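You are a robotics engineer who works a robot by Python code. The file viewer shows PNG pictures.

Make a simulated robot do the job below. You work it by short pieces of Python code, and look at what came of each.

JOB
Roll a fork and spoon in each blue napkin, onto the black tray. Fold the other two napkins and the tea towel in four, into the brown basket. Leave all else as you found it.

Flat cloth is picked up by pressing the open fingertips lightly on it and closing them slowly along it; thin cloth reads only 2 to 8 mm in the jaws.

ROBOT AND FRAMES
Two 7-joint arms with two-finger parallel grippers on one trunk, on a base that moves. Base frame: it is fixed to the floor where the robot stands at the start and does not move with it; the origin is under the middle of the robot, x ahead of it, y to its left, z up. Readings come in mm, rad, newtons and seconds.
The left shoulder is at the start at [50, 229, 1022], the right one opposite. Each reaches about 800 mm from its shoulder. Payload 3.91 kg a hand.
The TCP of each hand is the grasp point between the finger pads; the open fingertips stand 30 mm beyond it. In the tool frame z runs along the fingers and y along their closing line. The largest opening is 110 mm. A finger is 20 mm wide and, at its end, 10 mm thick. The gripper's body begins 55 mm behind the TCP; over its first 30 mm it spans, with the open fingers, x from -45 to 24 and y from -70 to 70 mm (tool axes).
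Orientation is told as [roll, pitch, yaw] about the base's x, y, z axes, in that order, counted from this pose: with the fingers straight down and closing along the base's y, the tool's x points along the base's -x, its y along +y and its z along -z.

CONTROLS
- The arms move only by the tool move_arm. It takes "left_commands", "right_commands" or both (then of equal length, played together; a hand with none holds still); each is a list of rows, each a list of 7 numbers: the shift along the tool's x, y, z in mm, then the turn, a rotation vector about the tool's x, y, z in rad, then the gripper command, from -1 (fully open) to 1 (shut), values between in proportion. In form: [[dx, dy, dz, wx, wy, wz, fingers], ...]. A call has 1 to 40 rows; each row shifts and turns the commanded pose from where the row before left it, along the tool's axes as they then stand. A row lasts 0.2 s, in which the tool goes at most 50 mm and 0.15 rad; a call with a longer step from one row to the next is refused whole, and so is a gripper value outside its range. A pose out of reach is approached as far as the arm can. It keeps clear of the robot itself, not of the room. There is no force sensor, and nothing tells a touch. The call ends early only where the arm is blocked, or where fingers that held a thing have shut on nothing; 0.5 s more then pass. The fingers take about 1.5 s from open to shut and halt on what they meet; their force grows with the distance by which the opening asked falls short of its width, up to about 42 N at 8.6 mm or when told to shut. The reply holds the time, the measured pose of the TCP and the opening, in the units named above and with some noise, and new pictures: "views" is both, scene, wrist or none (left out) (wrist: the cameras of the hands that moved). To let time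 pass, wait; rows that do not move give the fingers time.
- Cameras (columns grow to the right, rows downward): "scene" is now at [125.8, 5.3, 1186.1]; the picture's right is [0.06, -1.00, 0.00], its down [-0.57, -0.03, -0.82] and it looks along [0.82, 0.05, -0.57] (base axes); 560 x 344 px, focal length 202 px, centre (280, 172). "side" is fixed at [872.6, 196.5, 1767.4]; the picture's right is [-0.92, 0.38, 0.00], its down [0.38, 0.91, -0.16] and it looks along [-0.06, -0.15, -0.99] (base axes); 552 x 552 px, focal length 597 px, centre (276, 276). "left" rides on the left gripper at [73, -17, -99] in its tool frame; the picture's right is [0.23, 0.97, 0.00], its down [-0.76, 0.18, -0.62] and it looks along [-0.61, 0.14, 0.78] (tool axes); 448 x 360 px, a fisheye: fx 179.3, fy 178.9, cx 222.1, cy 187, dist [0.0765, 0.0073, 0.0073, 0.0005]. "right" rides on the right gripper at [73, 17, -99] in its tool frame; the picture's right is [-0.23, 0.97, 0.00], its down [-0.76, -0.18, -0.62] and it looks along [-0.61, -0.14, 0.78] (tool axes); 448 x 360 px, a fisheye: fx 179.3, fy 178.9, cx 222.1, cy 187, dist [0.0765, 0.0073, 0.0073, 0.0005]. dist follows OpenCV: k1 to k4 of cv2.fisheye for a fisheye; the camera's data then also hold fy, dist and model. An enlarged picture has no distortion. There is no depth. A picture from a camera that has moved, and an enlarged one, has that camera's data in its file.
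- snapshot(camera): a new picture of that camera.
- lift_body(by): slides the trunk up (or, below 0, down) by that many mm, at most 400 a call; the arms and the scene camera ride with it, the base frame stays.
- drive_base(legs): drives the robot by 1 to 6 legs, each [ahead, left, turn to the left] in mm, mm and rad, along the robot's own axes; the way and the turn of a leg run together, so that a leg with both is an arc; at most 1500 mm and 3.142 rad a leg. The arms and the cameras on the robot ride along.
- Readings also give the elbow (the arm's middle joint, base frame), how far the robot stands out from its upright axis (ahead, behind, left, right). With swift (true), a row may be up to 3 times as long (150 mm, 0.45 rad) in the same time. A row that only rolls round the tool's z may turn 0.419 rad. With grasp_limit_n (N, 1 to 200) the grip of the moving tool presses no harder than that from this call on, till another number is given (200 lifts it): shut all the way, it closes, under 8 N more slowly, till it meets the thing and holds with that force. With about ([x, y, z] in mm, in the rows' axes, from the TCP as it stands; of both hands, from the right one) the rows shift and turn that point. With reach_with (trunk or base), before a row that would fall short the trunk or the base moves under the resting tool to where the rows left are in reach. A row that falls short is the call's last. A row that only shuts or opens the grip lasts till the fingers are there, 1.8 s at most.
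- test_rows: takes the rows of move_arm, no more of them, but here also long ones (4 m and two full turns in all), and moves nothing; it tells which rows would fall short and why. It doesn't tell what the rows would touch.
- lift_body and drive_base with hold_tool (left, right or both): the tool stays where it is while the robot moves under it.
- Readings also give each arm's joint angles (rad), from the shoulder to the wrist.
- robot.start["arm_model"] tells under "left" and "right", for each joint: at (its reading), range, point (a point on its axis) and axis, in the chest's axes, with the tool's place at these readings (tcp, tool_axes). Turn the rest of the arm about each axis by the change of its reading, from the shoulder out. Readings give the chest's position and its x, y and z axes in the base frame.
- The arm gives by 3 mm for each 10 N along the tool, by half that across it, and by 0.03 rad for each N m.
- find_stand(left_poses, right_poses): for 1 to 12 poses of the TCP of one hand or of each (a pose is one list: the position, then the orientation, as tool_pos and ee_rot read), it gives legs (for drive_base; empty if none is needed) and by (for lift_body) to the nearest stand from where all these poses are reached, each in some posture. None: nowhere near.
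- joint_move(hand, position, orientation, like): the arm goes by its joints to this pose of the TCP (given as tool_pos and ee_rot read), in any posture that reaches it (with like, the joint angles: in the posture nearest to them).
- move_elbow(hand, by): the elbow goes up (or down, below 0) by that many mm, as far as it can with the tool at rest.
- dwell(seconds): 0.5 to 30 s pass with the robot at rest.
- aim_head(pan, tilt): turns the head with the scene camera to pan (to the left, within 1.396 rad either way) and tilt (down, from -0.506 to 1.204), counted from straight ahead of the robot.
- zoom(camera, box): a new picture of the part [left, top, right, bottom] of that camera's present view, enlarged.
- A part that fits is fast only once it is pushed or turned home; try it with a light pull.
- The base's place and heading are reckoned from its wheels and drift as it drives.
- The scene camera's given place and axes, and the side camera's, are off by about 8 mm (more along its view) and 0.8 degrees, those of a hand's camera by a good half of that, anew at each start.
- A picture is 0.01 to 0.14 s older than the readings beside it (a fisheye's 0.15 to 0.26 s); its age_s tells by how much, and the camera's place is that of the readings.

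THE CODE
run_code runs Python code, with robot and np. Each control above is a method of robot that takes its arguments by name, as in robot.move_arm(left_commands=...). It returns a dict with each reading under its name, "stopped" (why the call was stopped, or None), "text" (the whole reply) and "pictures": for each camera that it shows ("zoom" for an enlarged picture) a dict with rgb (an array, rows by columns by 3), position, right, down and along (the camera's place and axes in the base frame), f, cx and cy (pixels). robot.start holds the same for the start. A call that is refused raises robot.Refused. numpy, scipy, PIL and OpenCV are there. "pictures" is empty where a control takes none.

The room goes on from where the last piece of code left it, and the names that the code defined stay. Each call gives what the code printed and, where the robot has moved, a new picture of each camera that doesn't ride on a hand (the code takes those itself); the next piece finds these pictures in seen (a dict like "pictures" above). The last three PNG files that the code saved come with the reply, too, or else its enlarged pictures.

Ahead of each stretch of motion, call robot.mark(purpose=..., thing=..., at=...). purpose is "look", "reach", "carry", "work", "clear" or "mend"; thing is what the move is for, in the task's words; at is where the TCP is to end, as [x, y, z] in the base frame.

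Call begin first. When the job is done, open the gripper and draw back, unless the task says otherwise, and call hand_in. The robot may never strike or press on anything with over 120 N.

Request:
begin()

```text
The code runs in /workdir/runs/start0.
t: 0.0
left_tool_pos: [521.1, 252.4, 949.7]
left_ee_rot: [0.003, -0.002, -0.007]
left_grip_width: 110.2
left_joint angles: [1.906, 0.747, -1.71, 1.435, 1.798, -1.695, 0.679]
left_elbow: [279.1, 424.9, 1098.2]
right_tool_pos: [404.5, -109.4, 932.4]
right_ee_rot: [0.002, -0.002, -0.009]
right_grip_width: 110.2
right_joint angles: [1.765, 0.613, -1.471, 1.901, -1.353, 1.716, -1.82]
right_elbow: [309.9, -391.0, 1074.1]
trunk travel left (down, up): [-242.0, 261.0]
robot x, y, heading: [-0.1, 0.2, -0.002]
stands out: [570.0, 300.0, 490.0, 450.0]
chest position: [0.2, 0.0, 1021.6]
chest axes: [[1.0, 0.0, 0.0], [0.0, 1.0, 0.0], [0.0, 0.0, 1.0]]
head pan, tilt: [0.056, 0.609]
at 0 s; pictures: scene, side
```

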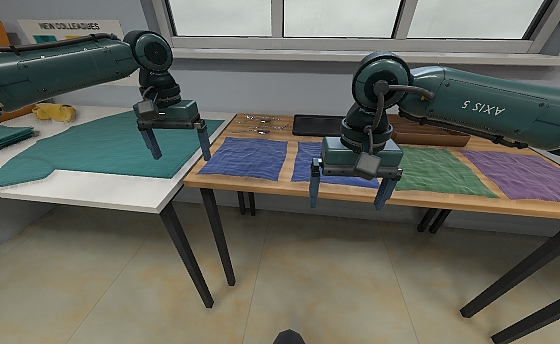

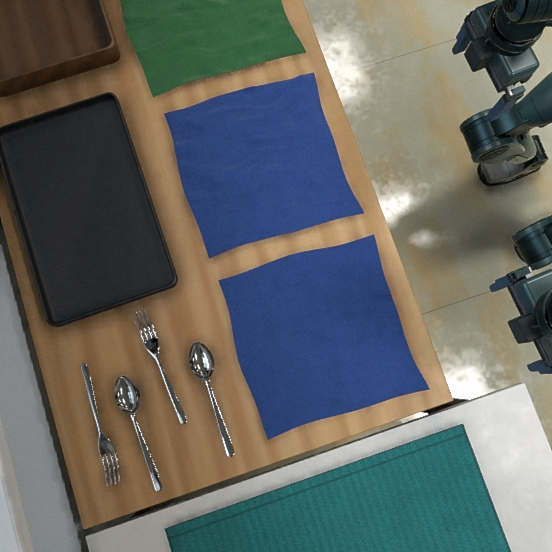

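```python
import json
print({k:(v if k not in('pictures','text') else '...') for k,v in robot.start.items()})
print([m for m in dir(robot) if not m.startswith('_')])
from PIL import Image
def save(p,name,scale=1):
    im=Image.fromarray(np.asarray(p['rgb']).astype(np.uint8))
    if scale!=1: im=im.resize((int(im.width*scale),int(im.height*scale)),Image.LANCZOS)
    im.save(name)
s=robot.start['pictures']
for k in s: print(k,{a:b for a,b in s[k].items() if a!='rgb'})
z=robot.zoom(camera='scene',box=[180,90,560,240])
print(z['text'])
save(z['pictures']['zoom'],'z1.png')
```

```text
{'stopped': None, 'text': '...', 't': 0.0, 'left_tool_pos': [521.1, 252.4, 949.7], 'left_ee_rot': [0.003, -0.002, -0.007], 'left_grip_width': 110.2, 'left_joint angles': [1.906, 0.747, -1.71, 1.435, 1.798, -1.695, 0.679], 'left_elbow': [279.1, 424.9, 1098.2], 'right_tool_pos': [404.5, -109.4, 932.4], 'right_ee_rot': [0.002, -0.002, -0.009], 'right_grip_width': 110.2, 'right_joint angles': [1.765, 0.613, -1.471, 1.901, -1.353, 1.716, -1.82], 'right_elbow': [309.9, -391.0, 1074.1], 'trunk travel left (down, up)': [-242.0, 261.0], 'robot x, y, heading': [-0.1, 0.2, -0.002], 'stands out': [570.0, 300.0, 490.0, 450.0], 'chest position': [0.2, 0.0, 1021.6], 'chest axes': [[1.0, 0.0, 0.0], [0.0, 1.0, 0.0], [0.0, 0.0, 1.0]], 'head pan, tilt': [0.056, 0.609], 'pictures': '...', 'arm_model': {'left': {'at': [1.90642, 0.74613, -1.70972, 1.43466, 1.79856, -1.69454, 0.67876], 'range': [[-1.15192, 2.96706], [-0.40143, 2.56563], [-2.56563, 2.56563], [0.03491, 2.51327], [-2.86234, 2.86234], [-2.00713, 2.00713], [-3.00197, 3.00197]], 'point': [[50.0, 164.6, 0.0], [50.0, 229.0, 0.0], [114.5, 292.1, 22.5], [278.5, 424.9, 76.8], [364.2, 380.0, 93.1], [520.9, 251.8, 118.1], [521.0, 252.0, 63.1]], 'axis': [[0.0, -1.0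, 0.0], [-0.3294, 0.0, 0.9442], [-0.6933, -0.6788, -0.2419], [0.2374, 0.1017, -0.9661], [-0.7682, 0.6283, -0.1227], [-0.6327, -0.7743, -0.0034], [-0.0015, -0.0031, 1.0]], 'slides': [False, False, False, False, False, False, False], 'tcp': [521.2, 252.4, -71.9], 'tool_axes': [[-1.0, 0.0063, -0.0015], [0.0063, 1.0, 0.0031], [0.0015, 0.0031, -1.0]]}, 'right': {'at': [1.76366, 0.61244, -1.47096, 1.90049, -1.35193, 1.71566, -1.82108], 'range': [[-1.15192, 2.96706], [-0.40143, 2.56563], [-2.56563, 2.56563], [0.03491, 2.51327], [-2.86234, 2.86234], [-2.00713, 2.00713], [-3.00197, 3.00197]], 'point': [[50.0, -164.6, 0.0], [50.0, -229.0, 0.0], [124.7, -282.5, 14.6], [309.8, -390.9, 52.8], [352.8, -304.7, 71.1], [404.4, -109.6, 100.8], [404.5, -109.6, 45.8]], 'axis': [[0.0, -1.0, 0.0], [0.1917, 0.0, -0.9814], [0.803, -0.5749, 0.1569], [-0.2471, -0.0816, 0.9656], [0.2531, 0.9564, 0.1456], [-0.9667, 0.2559, -0.0008], [0.0011, 0.0011, -1.0]], 'slides': [False, False, False, False, False, False, False], 'tcp': [404.6, -109.4, -89.2], 'tool_axes': [[-1.0, 0.0085, -0.0011], [0.0085, 1.0, 0.0011], [0.0011, 0.0011, -1.0]]}}}
['Refused', 'start']
scene {'position': array([ 125.8,    5.3, 1186.1]), 'right': array([ 0.0552, -0.9985,  0.    ]), 'down': array([-0.5706, -0.0315, -0.8206]), 'along': array([ 0.8193,  0.0453, -0.5715]), 'f': 202.0, 'cx': 280.0, 'cy': 172.0, 'age_s': 0.027}
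right {'position': array([ 331. ,  -92.8, 1030.5]), 'right': array([0.2349, 0.9721, 0.0024]), 'down': array([ 0.7591, -0.1849,  0.6242]), 'along': array([ 0.6072, -0.1447, -0.7812]), 'f': 179.3, 'cx': 222.1, 'cy': 187.0, 'fy': 178.9, 'dist': array([0.0765, 0.0073, 0.0073, 0.0005]), 'model': 'fisheye', 'age_s': 0.165}
left {'position': array([ 447.8,  236. , 1048.5]), 'right': array([-0.222 ,  0.9751,  0.0034]), 'down': array([0.761 , 0.171 , 0.6257]), 'along': array([ 0.6095,  0.1414, -0.7801]), 'f': 179.3, 'cx': 222.1, 'cy': 187.0, 'fy': 178.9, 'dist': array([0.0765, 0.0073, 0.0073, 0.0005]), 'model': 'fisheye', 'age_s': 0.158}
side {'position': array([ 872.6,  196.5, 1767.4]), 'right': array([-0.9235,  0.3837,  0.    ]), 'down': array([ 0.3786,  0.9114, -0.161 ]), 'along': array([-0.0618, -0.1487, -0.9869]), 'f': 597.4, 'cx': 276.0, 'cy': 276.0, 'age_s': 0.05}
1.47 times; it has an f, cx and cy of its own
at 0 s; pictures: z1.png
```

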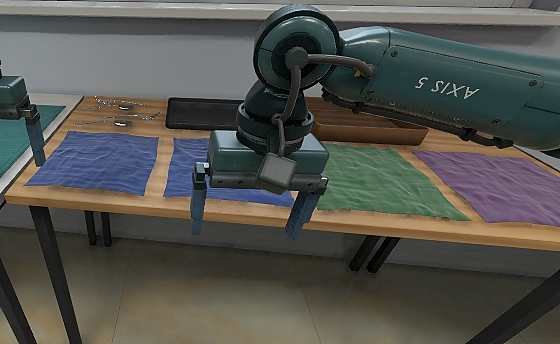

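```python
save(s['left'],'l.png',2);save(s['right'],'r.png',2)
z=robot.zoom(camera='scene',box=[380,100,560,230]);save(z['pictures']['zoom'],'z1.png',1.5)
```

```text
at 0 s; pictures: l.png, r.png, z1.png
```

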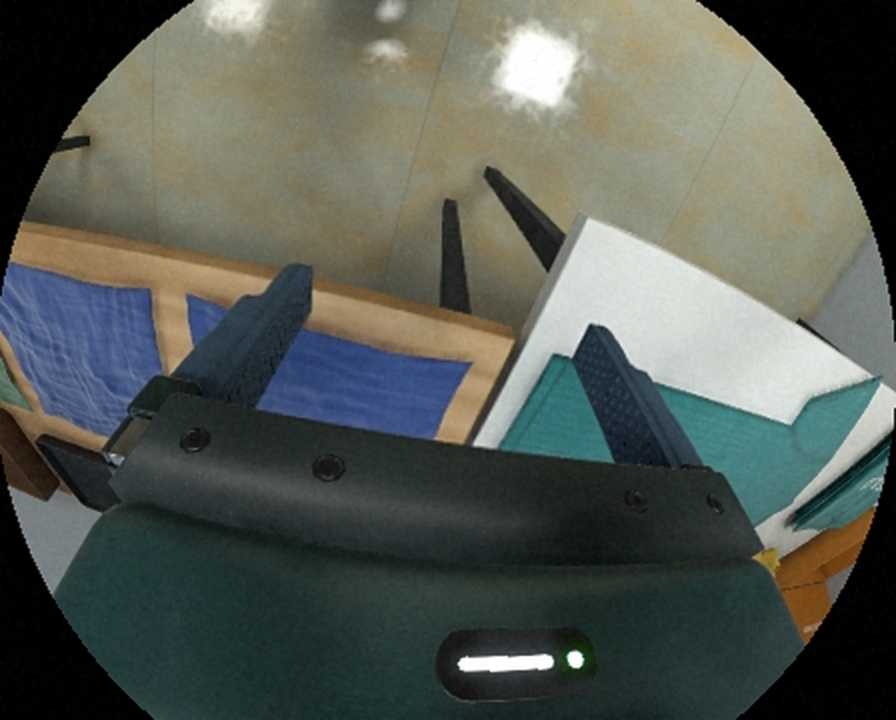

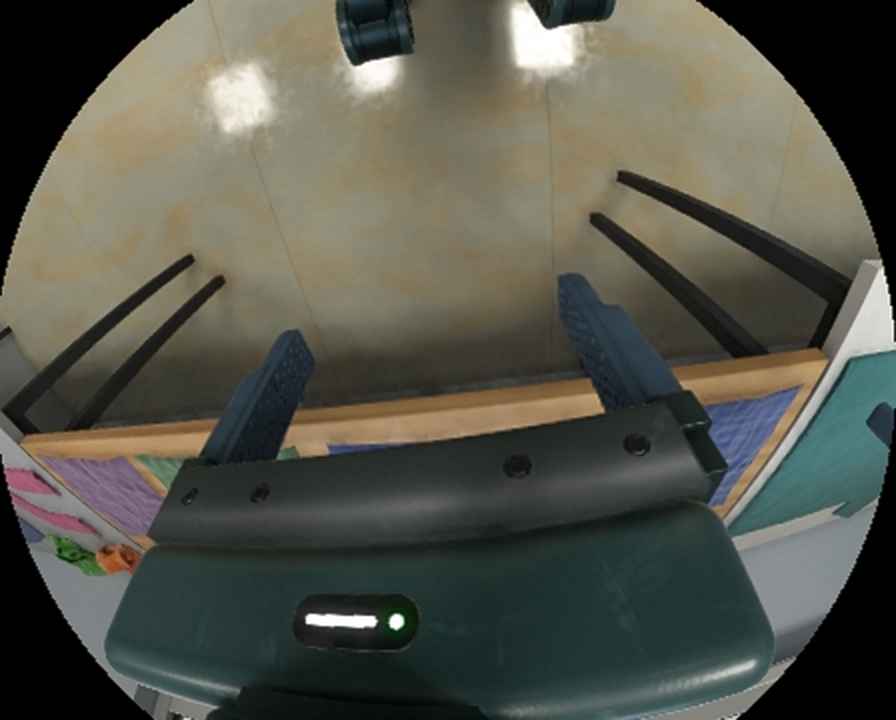

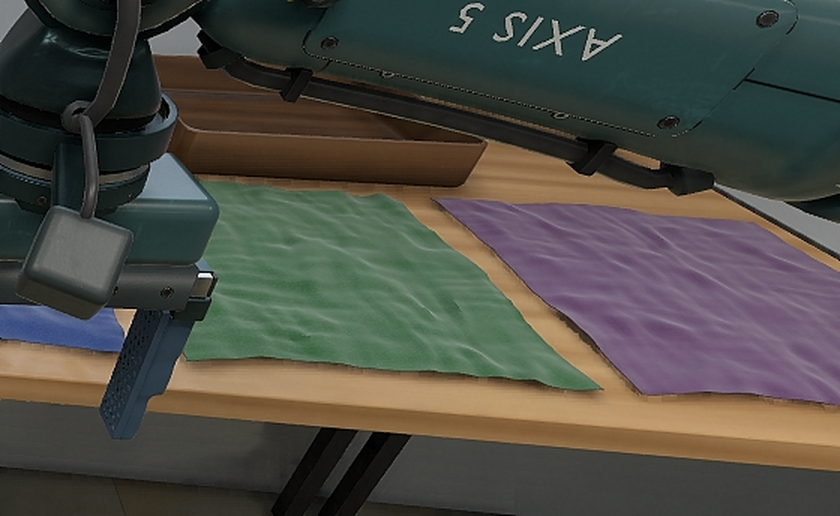

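```python
robot.mark(purpose='look',thing='napkins, tea towel and brown basket',at=[404.5,-109.4,932.4])
r=robot.aim_head(pan=-0.75,tilt=0.55)
print(r['text'])
save(r['pictures']['scene'],'a.png',2)
P_right=r['pictures']['scene']
```

```text
t: 1.5
left_tool_pos: [521.1, 252.5, 949.7]
left_ee_rot: [0.003, -0.002, -0.007]
left_grip_width: 110.2
left_joint angles: [1.906, 0.747, -1.71, 1.435, 1.798, -1.695, 0.679]
left_elbow: [279.1, 424.9, 1098.2]
right_tool_pos: [404.5, -109.4, 932.4]
right_ee_rot: [0.002, -0.002, -0.009]
right_grip_width: 110.2
right_joint angles: [1.765, 0.613, -1.471, 1.901, -1.353, 1.716, -1.82]
right_elbow: [309.9, -391.0, 1074.1]
trunk travel left (down, up): [-242.0, 261.0]
robot x, y, heading: [-0.1, 0.2, -0.002]
stands out: [570.0, 300.0, 490.0, 450.0]
chest position: [0.2, 0.0, 1021.6]
chest axes: [[1.0, 0.0, 0.0], [0.0, 1.0, 0.0], [0.0, 0.0, 1.0]]
head pan, tilt: [-0.749, 0.552]
at 2 s; pictures: scene, side, a.png
```

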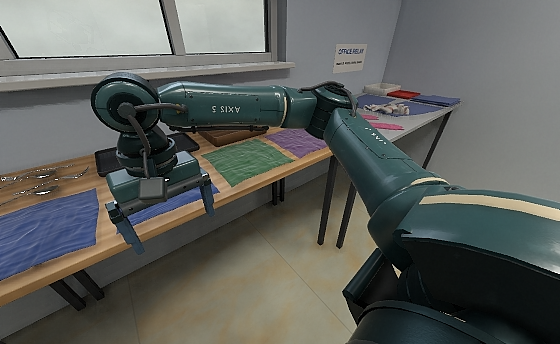

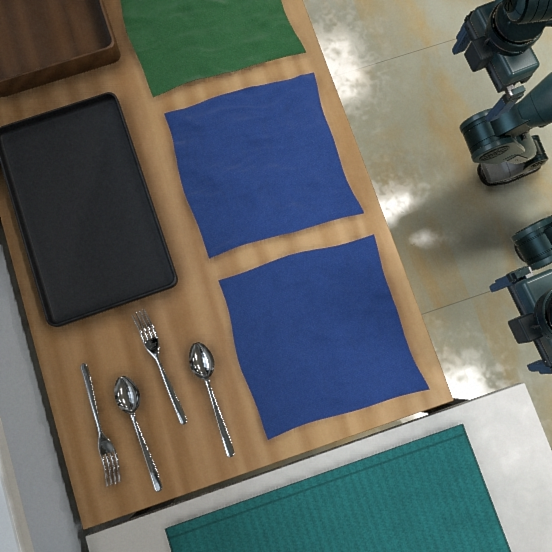

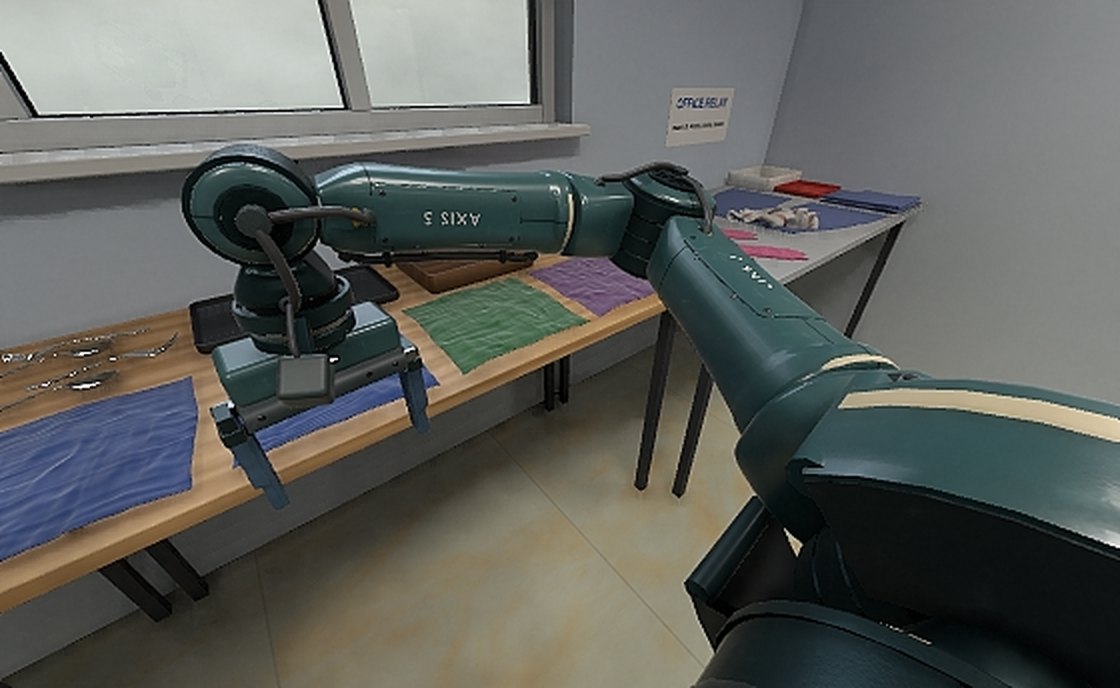

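```python
z=robot.zoom(camera='scene',box=[340,70,470,150]);save(z['pictures']['zoom'],'z1.png',1.6)
z=robot.zoom(camera='scene',box=[180,110,340,200]);save(z['pictures']['zoom'],'z2.png',1.6)
z=robot.zoom(camera='side',box=[0,0,200,200]);save(z['pictures']['zoom'],'z3.png',1.4)
```

```text
at 2 s; pictures: z1.png, z2.png, z3.png
```

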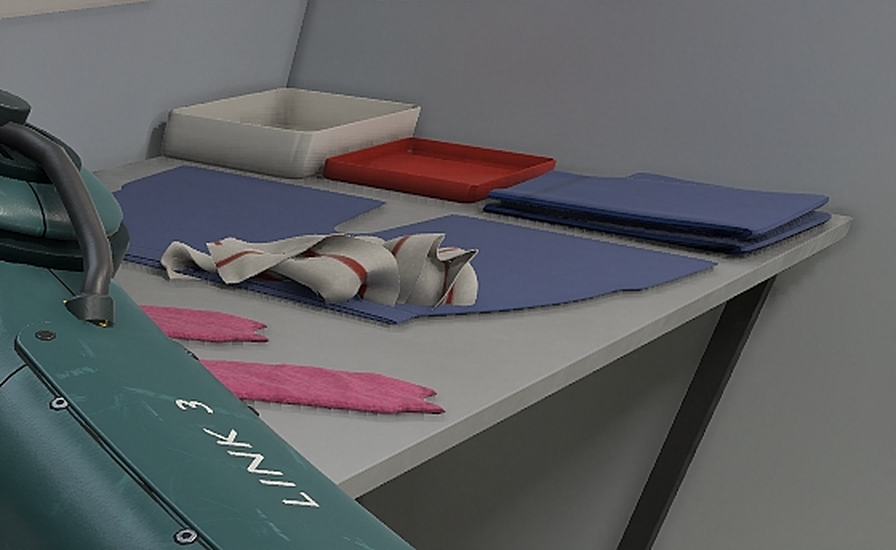

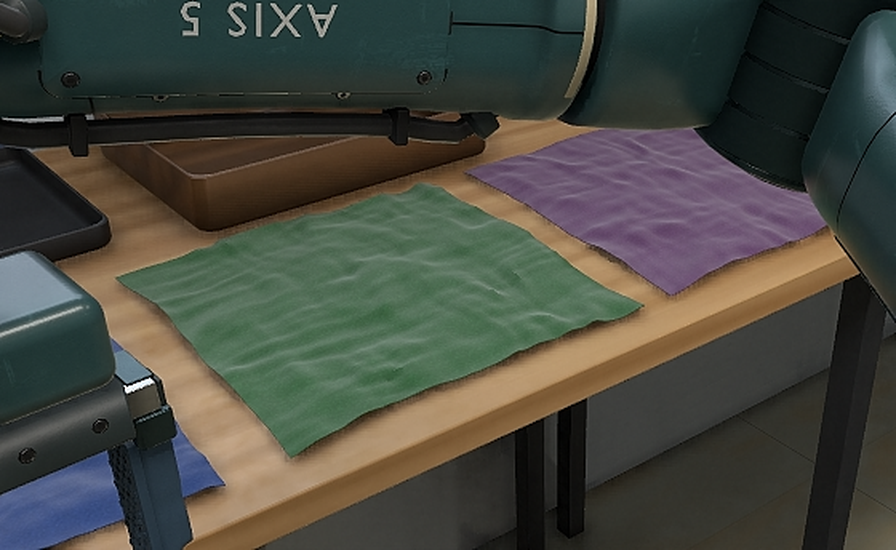

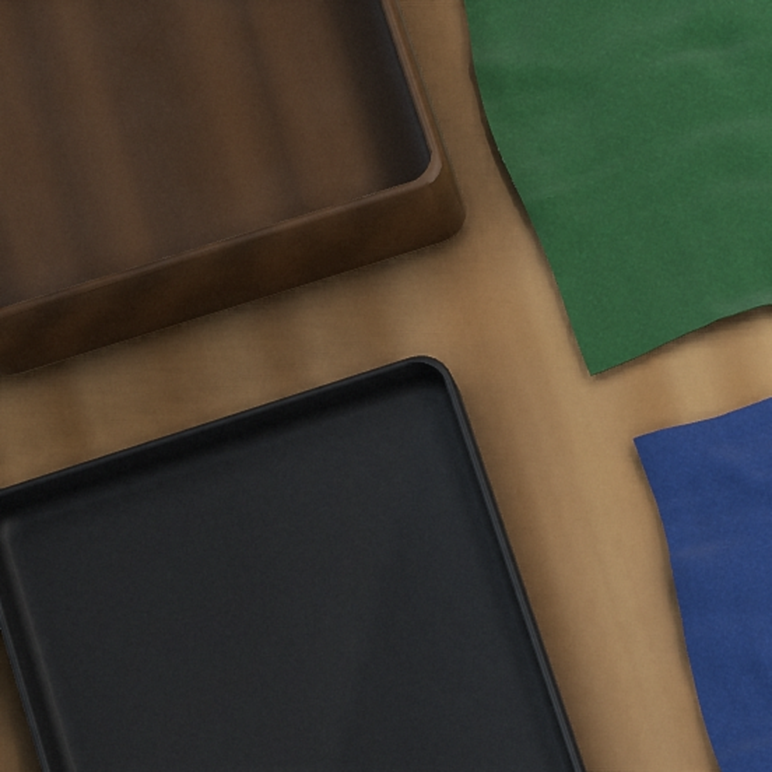

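```python
import cv2
from scipy.spatial.transform import Rotation as Rot
def ray(p,u,v):
    if p.get('model')=='fisheye':
        K=np.array([[p['f'],0,p['cx']],[0,p['fy'],p['cy']],[0,0,1.]])
        xy=cv2.fisheye.undistortPoints(np.array([[[u,v]]],float),K,np.array(p['dist'],float))[0,0]
    else: xy=[(u-p['cx'])/p['f'],(v-p['cy'])/p['f']]
    d=np.array(p['along'])+xy[0]*np.array(p['right'])+xy[1]*np.array(p['down'])
    return np.array(p['position'],float),d/np.linalg.norm(d)
def hit(p,u,v,z):
    o,d=ray(p,u,v);return o+d*(z-o[2])/d[2]
def proj(p,X):
    X=np.atleast_2d(np.array(X,float))-np.array(p['position'])
    c=np.stack([X@np.array(p['right']),X@np.array(p['down']),X@np.array(p['along'])],1)
    if p.get('model')=='fisheye':
        r=np.hypot(c[:,0],c[:,1]);th=np.arctan2(r,c[:,2]);k=p['dist']
        td=th*(1+k[0]*th**2+k[1]*th**4+k[2]*th**6+k[3]*th**8)
        return np.stack([p['cx']+p['f']*td*c[:,0]/np.maximum(r,1e-9),p['cy']+p['fy']*td*c[:,1]/np.maximum(r,1e-9)],1)
    return np.stack([p['cx']+p['f']*c[:,0]/c[:,2],p['cy']+p['f']*c[:,1]/c[:,2]],1)
def tri(*obs):
    A=np.zeros((3,3));b=np.zeros(3);R=[]
    for p,u,v in obs:
        o,d=ray(p,u,v);M=np.eye(3)-np.outer(d,d);A+=M;b+=M@o;R.append((o,M))
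    X=np.linalg.solve(A,b);return X,[round(float(np.linalg.norm(M@(X-o))),1) for o,M in R]
np.set_printoptions(precision=1,suppress=True)
sc=s['scene'];sd=s['side']
save(sc,'sc.png',3);save(sd,'sd.png',2)
zs=None
for a,b in [((199,173),(429,389)),((278,180),(374,235)),((287,141),(219,280)),((226,138),(269,439)),((291,181),(363,213)),((298,142),(209,258))]:
    print(tri((sc,*a),(sd,*b)))
```

```text
(array([658.6, 308.7, 799.7]), [4.1, 4.1])
(array([635.6,  44.5, 798.3]), [4.7, 4.7])
(array([900.9,  20.3, 805.7]), [1.8, 1.8])
(array([921.5, 285.8, 803.2]), [0.0, 0.0])
(array([636.2,   2.8, 795.5]), [4.3, 4.3])
(array([902.8, -23.8, 800.6]), [4.4, 4.4])
at 2 s; pictures: sc.png, sd.png
```

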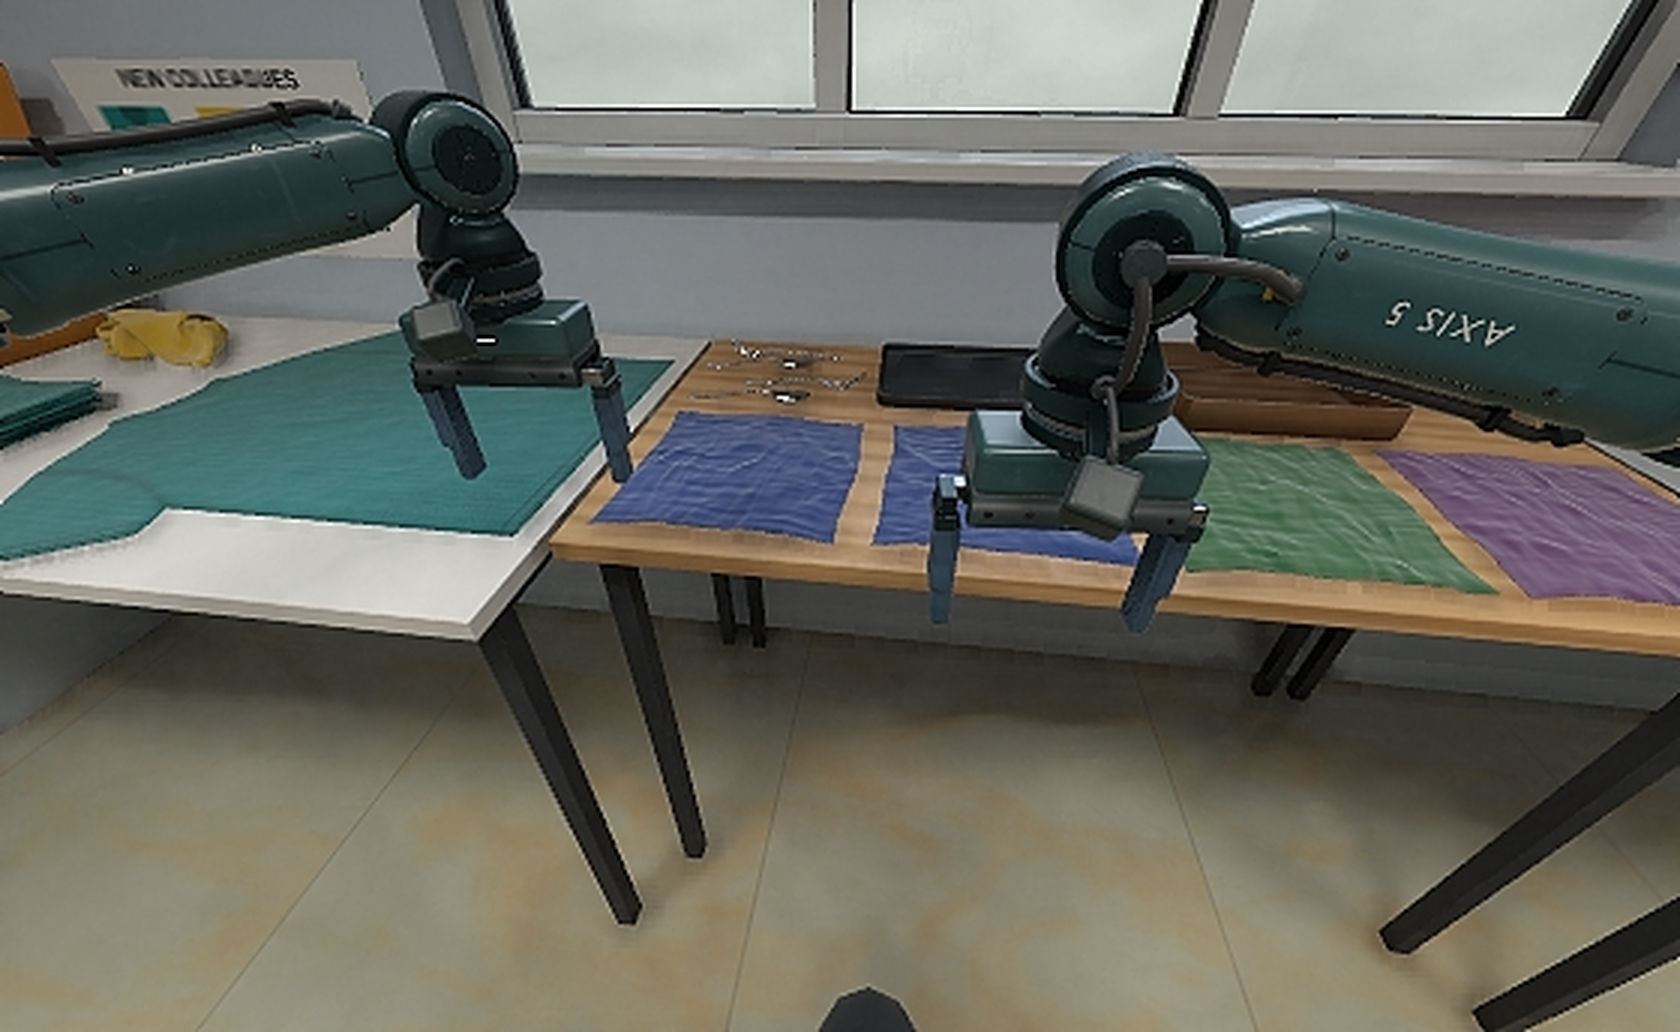

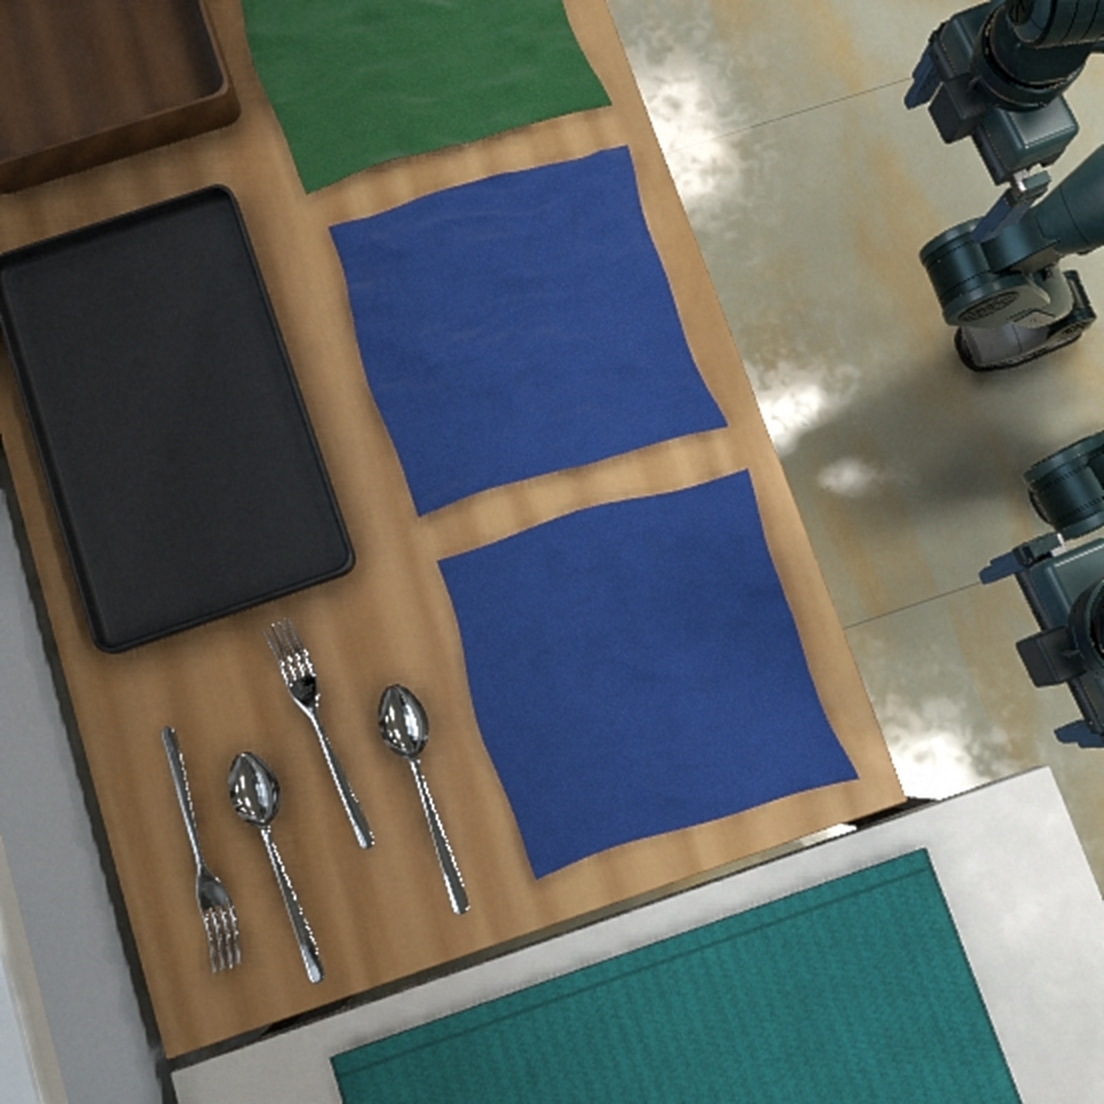

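```python
ZT=800
def H(p,pts,z=None,k=1):
    for n,(u,v) in pts.items(): print(n,hit(p,u/k,v/k,ZT if z is None else z))
print('side')
H(sd,dict(A_nl=(858,778),A_nr=(748,469),A_fr=(438,561),A_fl=(537,879),B_nl=(727,427),B_nr=(627,146),B_fr=(329,227),B_fl=(419,517),G_nl=(611,104),G_fl=(306,193),
 tab_nl=(905,797),tab_n=(610,0),tab_fl=(168,1058),tab_f=(0,430),wh_c=(1048,768),
 tray1=(356,568),tray2=(230,182),tray3=(0,255),tray4=(102,656),bask=(240,120),
 sp1a=(395,684),sp1b=(461,912),f1a=(278,622),f1b=(368,847),sp2a=(244,752),sp2b=(317,981),f2a=(228,970),f2b=(168,728)),k=2)
print('scene right')
H(P_right,dict(G_fl=(403,309),G_nl=(463,374),G_nr=(588,321),G_fr=(512,276),P_fl=(527,274),P_nl=(598,317),towel_l=(716,213),towel_r=(818,228),tab_r=(921,206),pink=(806,257),bask_nl=(434,294),bask_nr=(533,268)),k=2)
print('scene')
H(sc,dict(G_nr=(1497,594),G_fr=(1340,447),P_fl=(1379,451),P_nl=(1527,597),P_fr=(1605,465),bask_nr=(1395,440),yel=(165,360)),k=3)
print('right cam')
H(s['right'],dict(tab_nr=(22,437),P_nr=(42,456),P_nl=(137,459),green=(75,555),orange=(118,560),pink1=(55,490),pink2=(95,530)),k=2)
im=Image.fromarray(s['right']['rgb']).crop((0,200,100,310)).resize((800,880),Image.LANCZOS).rotate(180);im.save('r.png')
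```

```text
side
A_nl [657.  312.5 800. ]
A_nr [635.   48.7 800. ]
A_fr [901.2  21.8 800. ]
A_fl [922.7 286.5 800. ]
B_nl [636.6   9.2 800. ]
B_nr [ 614.8 -254.2  800. ]
B_fr [ 880.4 -283.8  800. ]
B_fl [902.1 -18.3 800. ]
G_nl [ 612.2 -295.8  800. ]
G_fl [ 887.6 -320.5  800. ]
tab_nl [628.8 340.2 800. ]
tab_n [ 574.1 -387.8  800. ]
tab_fl [1235.1  301.   800. ]
tab_f [1197.8 -221.2  800. ]
wh_c [513.9 363.5 800. ]
tray1 [965.3   1.4 800. ]
tray2 [ 944.7 -355.2  800. ]
tray3 [1149.2 -368.   800. ]
tray4 [1180.9  -10.2  800. ]
bask [ 916.8 -406.   800. ]
sp1a [970.2 101.7 800. ]
sp1b [987.2 286.8 800. ]
f1a [1039.8   18.5  800. ]
f1b [1036.5  212.7  800. ]
sp2a [1101.3  105.8  800. ]
sp2b [1109.5  291.9  800. ]
f2a [1170.3  257.8  800. ]
f2b [1150.9   64.6  800. ]
scene right
G_fl [ 903.4 -351.1  800. ]
G_nl [ 607.6 -319.1  800. ]
G_nr [ 594.5 -603.5  800. ]
G_fr [ 893.2 -636.3  800. ]
P_fl [ 877.7 -672.8  800. ]
P_nl [ 592.4 -631.4  800. ]
towel_l [  868.7 -1614.2   800. ]
towel_r [  520.9 -1679.7   800. ]
tab_r [  347.7 -2347.4   800. ]
pink [  437.1 -1335.6   800. ]
bask_nl [ 928.4 -437.5  800. ]
bask_nr [ 900.  -711.3  800. ]
scene
G_nr [ 585.2 -588.4  800. ]
G_fr [ 876.7 -620.6  800. ]
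P_fl [ 868.2 -665.1  800. ]
P_nl [ 582.4 -613.   800. ]
P_fr [ 845.8 -926.5  800. ]
bask_nr [ 901.5 -707.6  800. ]
yel [1095.4 1254.5  800. ]
right cam
tab_nr [ 475.7 -827.6  800. ]
P_nr [ 521.9 -829.2  800. ]
P_nl [ 554.9 -571.3  800. ]
green [  931.3 -1394.    800. ]
orange [  919.5 -1122.3   800. ]
pink1 [ 612.2 -938.4  800. ]
pink2 [ 760.  -998.4  800. ]
at 2 s; pictures: r.png
```

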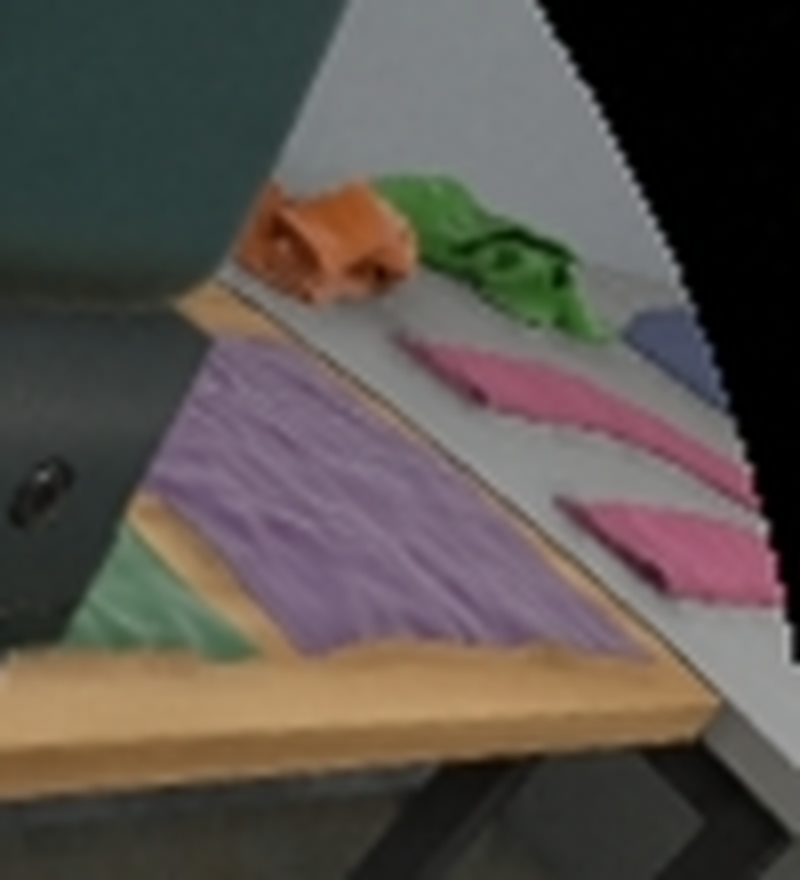

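```python
for pitch in (0,-0.3,-0.6,0.3,0.6):
    try:
        r=robot.find_stand(left_poses=[[1160,150,825,0,pitch,0]])
        print(pitch,r['text'])
    except Exception as e: print(pitch,e)
z=robot.zoom(camera='side',box=[400,0,552,380]);save(z['pictures']['zoom'],'z1.png',1.6)
z=robot.zoom(camera='side',box=[60,295,255,500]);save(z['pictures']['zoom'],'z2.png',1.6);Zc=z['pictures']['zoom']
```

```text
0 legs: [[375.0, 75.0, 0.0], [0.0, 0.0, -1.047]]
by: 0.0
-0.3 legs: [[375.0, 75.0, 0.0], [0.0, 0.0, -1.047]]
by: 0.0
-0.6 legs: [[375.0, 0.0, 0.0], [0.0, 0.0, -1.047]]
by: 0.0
0.3 legs: None
by: None
0.6 legs: None
by: None
at 2 s; pictures: scene, side, z1.png, z2.png
```

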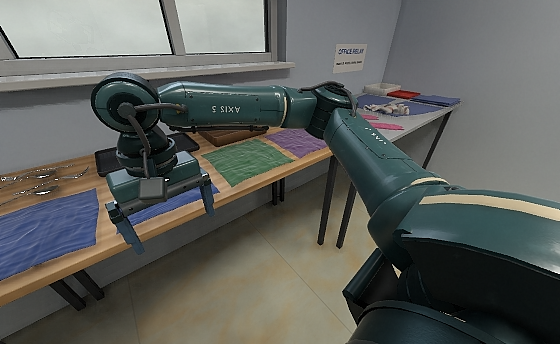

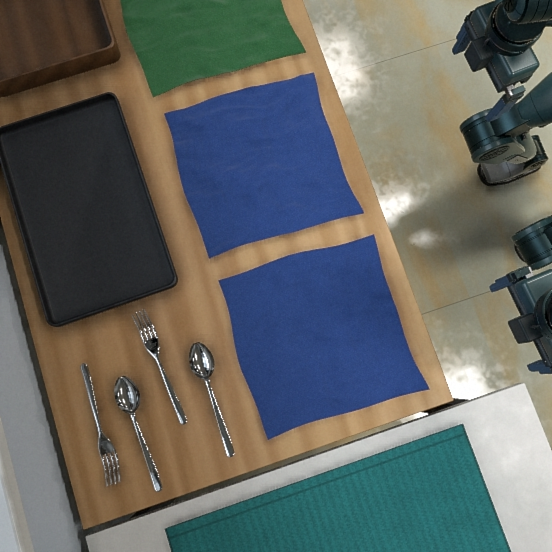

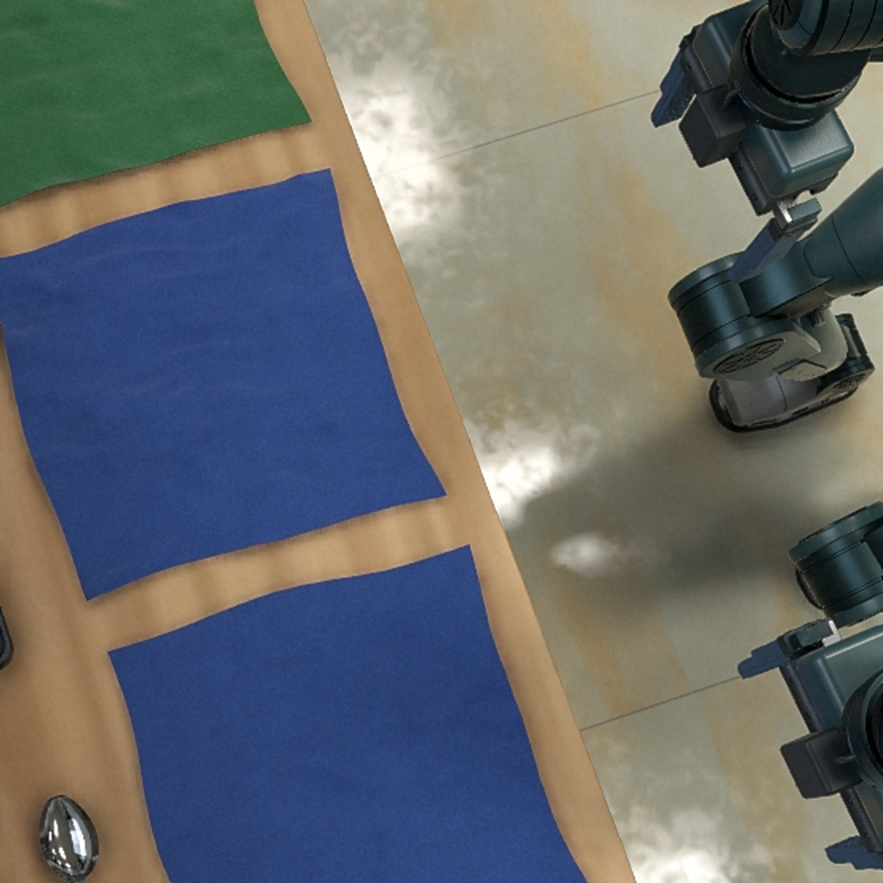

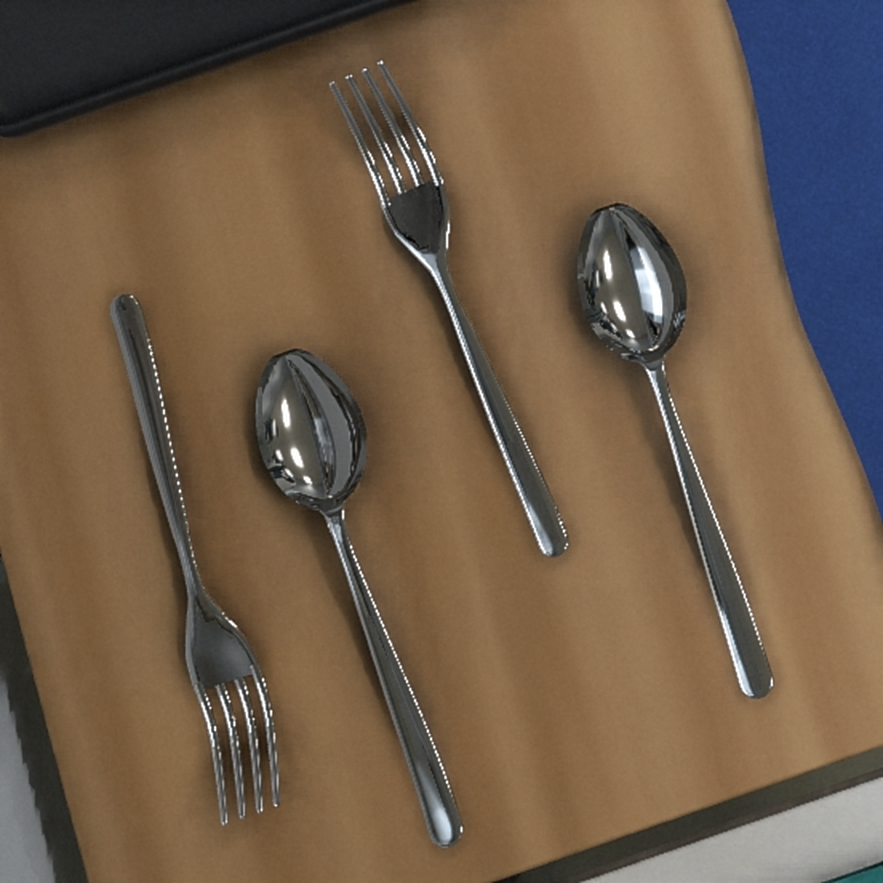

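```python
from scipy.optimize import least_squares
from scipy.interpolate import PchipInterpolator, CubicSpline
R0=np.diag([-1.,1,-1])
def RM(rpy): return Rot.from_euler('xyz',rpy).as_matrix()@R0
def RPY(R): return Rot.from_matrix(R@R0.T).as_euler('xyz')
def Rz(a): return Rot.from_rotvec([0,0,a]).as_matrix()
def Rax(ax,a): ax=np.array(ax,float); return Rot.from_rotvec(ax/np.linalg.norm(ax)*a).as_matrix()
AM=robot.start['arm_model']
def fk(h,q):
    m=AM[h];R=np.eye(3);t=np.zeros(3);pts=[]
    for i in range(7):
        P=np.array(m['point'][i]);pts.append(R@P+t)
        Ri=Rax(m['axis'][i],q[i]-m['at'][i]);t=R@(P-Ri@P)+t;R=R@Ri
    return R@np.array(m['tcp'])+t,R@np.array(m['tool_axes']).T,pts
def ik(h,p,R,base,q0,w=2.):
    # base = x,y,heading,chest z
    B=Rz(base[2]);pl=B.T@(np.array(p)-np.array([base[0],base[1],base[3]]));Rl=B.T@R
    rg=np.array(AM[h]['range']);q0=np.clip(q0,rg[:,0]+.02,rg[:,1]-.02)
    def f(q):
        a,b,_=fk(h,q);return np.r_[a-pl,200*Rot.from_matrix(b@Rl.T).as_rotvec(),w*(q-q0)]
    r=least_squares(f,q0,bounds=(rg[:,0]+.01,rg[:,1]-.01))
    el=B@fk(h,r.x)[2][3]+np.array([base[0],base[1],base[3]])
    return r.x,float(np.linalg.norm(r.fun[:6])),el
for h in('left','right'):
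    q=np.array(AM[h]['at']);q[3]=0.035;P=fk(h,q)[2];print(h,np.linalg.norm(P[5]-P[1]))
    q[3]=2.51;P=fk(h,q)[2];print(h,np.linalg.norm(P[5]-P[1]))
ST=dict(robot.start)
# cutlery in enlarged picture
k=883/Zc['rgb'].shape[1];print(Zc['rgb'].shape)
H(Zc,dict(sp1_tip=(612,204),sp1_neck=(655,365),sp1_end=(759,697),sp1_l=(579,290),sp1_r=(688,275),f1_tip=(357,71),f1_neck=(440,270),f1_end=(555,555),sp2_tip=(288,349),sp2_neck=(335,515),sp2_end=(449,846),f2_tip=(252,815),f2_neck=(194,590),f2_end=(123,294)),z=806,k=k)
np.set_printoptions(precision=2,suppress=True)
for base in [(375,75,-0.7,1022),(375,75,-0.85,1022),(375,75,-1.0,1022),(400,75,-0.7,1022),(400,100,-0.6,1022)]:
    print(base)
    for p,y in [((1160,160,830),-1.57),((1160,160,830),1.57),((980,190,830),-1.57),((842,160,835),-1.65),((821,-140,835),-1.65),((821,-140,835),1.5)]:
        q,e,el=ik('left',p,RM([0,0,y]),base,np.array(AM['left']['at']));print('  ',p,y,q,round(e,1),el)
```

```text
left 610.6321725470087
left 227.65637168764502
right 610.5702938554001
right 227.66852130536193
(552, 552, 3)
sp1_tip [970.4 102.6 806. ]
sp1_neck [977.3 163.6 806. ]
sp1_end [985.9 287.8 806. ]
sp1_l [993.2 127.4 806. ]
sp1_r [954.  137.8 806. ]
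f1_tip [1040.7   19.7  806. ]
f1_neck [1038.1  100.8  806. ]
f1_end [1035.9  213.1  806. ]
sp2_tip [1100.1  106.3  806. ]
sp2_neck [1104.8  169.   806. ]
sp2_end [1107.4  293.1  806. ]
f2_tip [1168.8  256.   806. ]
f2_neck [1161.4  174.3  806. ]
f2_end [1149.5   64.1  806. ]
(375, 75, -0.7, 1022)
   (1160, 160, 830) -1.57 [ 1.62  0.84 -1.76  0.49  1.72 -1.53 -1.23] 0.2 [ 870.42  241.36 1029.49]
   (1160, 160, 830) 1.57 [ 1.64  0.83 -1.82  0.48  1.77 -1.52  1.91] 0.0 [ 870.42  240.38 1032.01]
   (980, 190, 830) -1.57 [ 1.8   1.49 -1.82  1.76  1.58 -1.55 -0.61] 0.0 [ 792.39  424.84 1027.21]
   (842, 160, 835) -1.65 [ 1.81  1.61 -1.8   2.3   1.57 -1.59 -0.27] 0.0 [ 766.23  450.88 1019.16]
   (821, -140, 835) -1.65 [ 1.7   0.56 -1.73  1.65  1.67 -1.47  0.13] 0.0 [ 863.54  156.28 1053.85]
   (821, -140, 835) 1.5 [ 2.25  0.22 -2.55  1.65  2.37 -0.9   2.99] 0.1 [ 787.99  102.56 1199.6 ]
(375, 75, -0.85, 1022)
   (1160, 160, 830) -1.57 [ 1.69  1.17 -1.81  0.77  1.7  -1.52 -1.13] 0.1 [ 879.91  268.73 1033.98]
   (1160, 160, 830) 1.57 [ 1.72  1.17 -1.87  0.77  1.73 -1.5   2.  ] 0.0 [ 879.92  268.11 1037.25]
   (980, 190, 830) -1.57 [ 1.79  1.76 -1.76  1.85  1.54 -1.61 -0.63] 0.0 [ 786.76  420.09 1009.54]
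   (842, 160, 835) -1.65 [ 1.8   1.9  -1.74  2.38  1.55 -1.65 -0.32] 0.1 [ 752.58  445.96 1000.36]
   (821, -140, 835) -1.65 [ 1.73  0.79 -1.76  1.81  1.66 -1.47  0.21] 0.0 [ 886.81  151.94 1054.28]
   (821, -140, 835) 1.5 [ 2.26  0.49 -2.56  1.74  2.27 -0.98  2.99] 19.8 [ 830.6   108.1  1187.02]
(375, 75, -1.0, 1022)
   (1160, 160, 830) -1.57 [ 1.78  1.45 -1.84  0.91  1.63 -1.54 -1.11] 0.1 [ 882.04  274.5  1028.53]
   (1160, 160, 830) 1.57 [ 1.79  1.45 -1.85  0.91  1.63 -1.54  2.03] 0.0 [ 882.07  274.42 1028.84]
   (980, 190, 830) -1.57 [ 1.75  2.02 -1.68  1.9   1.51 -1.65 -0.69] 0.0 [774.79 408.65 998.35]
   (842, 160, 835) -1.65 [ 1.77  2.2  -1.67  2.44  1.54 -1.7  -0.41] 0.1 [727.42 435.34 987.23]
   (821, -140, 835) -1.65 [ 1.76  1.03 -1.79  1.96  1.64 -1.48  0.27] 0.0 [ 903.85  147.87 1051.08]
   (821, -140, 835) 1.5 [ 2.29  0.78 -2.56  1.82  2.14 -1.1   2.99] 38.7 [ 870.2   117.68 1160.1 ]
(400, 75, -0.7, 1022)
   (1160, 160, 830) -1.57 [ 1.67  0.99 -1.78  0.8   1.7  -1.51 -1.06] 0.1 [ 888.14  287.76 1035.47]
   (1160, 160, 830) 1.57 [ 1.7   0.98 -1.86  0.8   1.75 -1.49  2.07] 0.0 [ 888.09  286.75 1040.73]
   (980, 190, 830) -1.57 [ 1.8   1.54 -1.82  1.87  1.57 -1.56 -0.55] 0.0 [ 807.06  435.91 1023.9 ]
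   (842, 160, 835) -1.65 [ 1.81  1.64 -1.79  2.38  1.57 -1.6  -0.2 ] 0.0 [ 786.08  455.3  1017.54]
   (821, -140, 835) -1.65 [ 1.7   0.54 -1.73  1.72  1.67 -1.46  0.21] 0.0 [ 887.45  151.72 1055.05]
   (821, -140, 835) 1.5 [ 2.28  0.19 -2.56  1.7   2.42 -0.88  2.99] 6.0 [ 802.4    96.06 1208.28]
(400, 100, -0.6, 1022)
   (1160, 160, 830) -1.57 [ 1.62  0.7  -1.75  0.55  1.72 -1.52 -1.12] 0.2 [ 880.87  271.82 1030.92]
   (1160, 160, 830) 1.57 [ 1.64  0.69 -1.82  0.55  1.78 -1.51  2.01] 0.0 [ 880.78  270.81 1034.52]
   (980, 190, 830) -1.57 [ 1.78  1.29 -1.83  1.78  1.62 -1.51 -0.49] 0.0 [ 820.64  444.29 1038.56]
   (842, 160, 835) -1.65 [ 1.8   1.35 -1.81  2.29  1.6  -1.53 -0.12] 0.0 [ 809.52  458.64 1037.4 ]
   (821, -140, 835) -1.65 [ 1.68  0.32 -1.71  1.51  1.68 -1.47  0.12] 0.0 [ 861.63  156.68 1052.55]
   (821, -140, 835) 1.5 [ 2.18  0.04 -2.45  1.51  2.41 -0.95  2.99] 0.1 [ 787.96  111.62 1186.27]
at 2 s; pictures: none, as the robot has not moved
```

```python
from scipy.spatial.transform import Slerp
CMD={};GR={'left':110.,'right':110.}
def sync(h=None):
    for k in ([h] if h else ['left','right']):
        CMD[k]=(np.array(ST[k+'_tool_pos'],float),RM(ST[k+'_ee_rot']))
def upd(r,show=True):
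    ST.update({k:v for k,v in r.items() if k not in('pictures',)})
    if show:
        print('t',ST['t'],'stopped',r.get('stopped'),'base',ST['robot x, y, heading'],'chest z',ST['chest position'][2])
        for h in('left','right'):
            e=np.array(ST[h+'_tool_pos'])-CMD[h][0] if h in CMD else ''
            print(' ',h,ST[h+'_tool_pos'],ST[h+'_ee_rot'],'w',ST[h+'_grip_width'],'err',e,'elbow',ST[h+'_elbow'],'q',np.round(ST[h+'_joint angles'],2))
    return r
def BASE(): b=ST['robot x, y, heading'];return (b[0],b[1],b[2],ST['chest position'][2])
def plan(h,wps):
    # wps: (p,R,opening,nrows); None keeps the value
    p,R=CMD[h];g=GR[h];T=[0];P=[p];Rs=[R];G=[g]
    for w in wps:
        T.append(T[-1]+w[3]);P.append(P[-1] if w[0] is None else np.array(w[0],float));Rs.append(Rs[-1] if w[1] is None else w[1]);G.append(G[-1] if w[2] is None else w[2])
    t=np.arange(1,T[-1]+1)
    PP=PchipInterpolator(T,np.array(P))(t);RR=Slerp(T,Rot.from_matrix(np.array(Rs)))(t).as_matrix();GG=np.interp(t,T,G)
    rows=[]
    for a,b,c in zip(PP,RR,GG):
        d=R.T@(a-p);w=Rot.from_matrix(R.T@b).as_rotvec();rows.append([*map(float,d),*map(float,w),float(np.clip(1-c/55,-1,1))]);p,R=a,b
    return rows,(p,R),float(GG[-1])
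def go(left=None,right=None,views=None,test=False,show=True,**kw):
    a={};end={}
    for h,w in(('left',left),('right',right)):
        if w: rows,e,g=plan(h,w);a[h+'_commands']=rows;end[h]=(e,g)
    for k,v in a.items():
        v=np.array(v);ms,mr=np.linalg.norm(v[:,:3],axis=1).max(),np.linalg.norm(v[:,3:6],axis=1).max()
        if test or ms>50 or mr>.15: print(k,len(v),'max step',round(ms,1),round(mr,3))
    if test:
        r=robot.test_rows(**a);print(r['text']);return r
    if views: a['views']=views
    r=robot.move_arm(**a,**kw)
    for h in end: CMD[h],GR[h]=end[h]
    upd(r,show)
    if r.get('stopped'): print('STOPPED',r['text'][:600])
    return r
def leg_to(x,y,th):
    b=ST['robot x, y, heading'];d=Rz(-b[2])[:2,:2]@np.array([x-b[0],y-b[1]]);t=th-b[2]
    if abs(t)>1e-4:
        V=np.array([[np.sin(t),-(1-np.cos(t))],[1-np.cos(t),np.sin(t)]])/t;d=np.linalg.solve(V,d)
    return [float(d[0]),float(d[1]),float(t)]
def snap(c): return robot.snapshot(camera=c)['pictures'][c]
def zoom(c,box): return robot.zoom(camera=c,box=[int(round(b)) for b in box])['pictures']['zoom']
sync()
robot.mark(purpose='reach',thing='fork and spoon',at=[928,-96,950])
r=robot.drive_base(legs=[leg_to(375,75,-0.75)]);upd(r,False);sync();upd(r)
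L1=snap('left');save(L1,'l.png',2);S1=snap('side');SC1=r['pictures']['scene'];save(SC1,'sc.png',2)
```

```text
t 4.2 stopped None base [376.5, 76.0, -0.747] chest z 1021.5
  left [932.4, -89.1, 949.5] [0.004, -0.002, -0.749] w 110.2 err [0. 0. 0.] elbow [870.0, 202.0, 1098.0] q [ 1.91  0.75 -1.71  1.44  1.8  -1.7   0.68]
  right [601.8, -276.6, 932.4] [0.002, 0.0, -0.75] w 110.2 err [0. 0. 0.] elbow [340.9, -420.0, 1074.0] q [ 1.76  0.61 -1.47  1.9  -1.35  1.72 -1.82]
at 4 s; pictures: scene, side, l.png, sc.png
```

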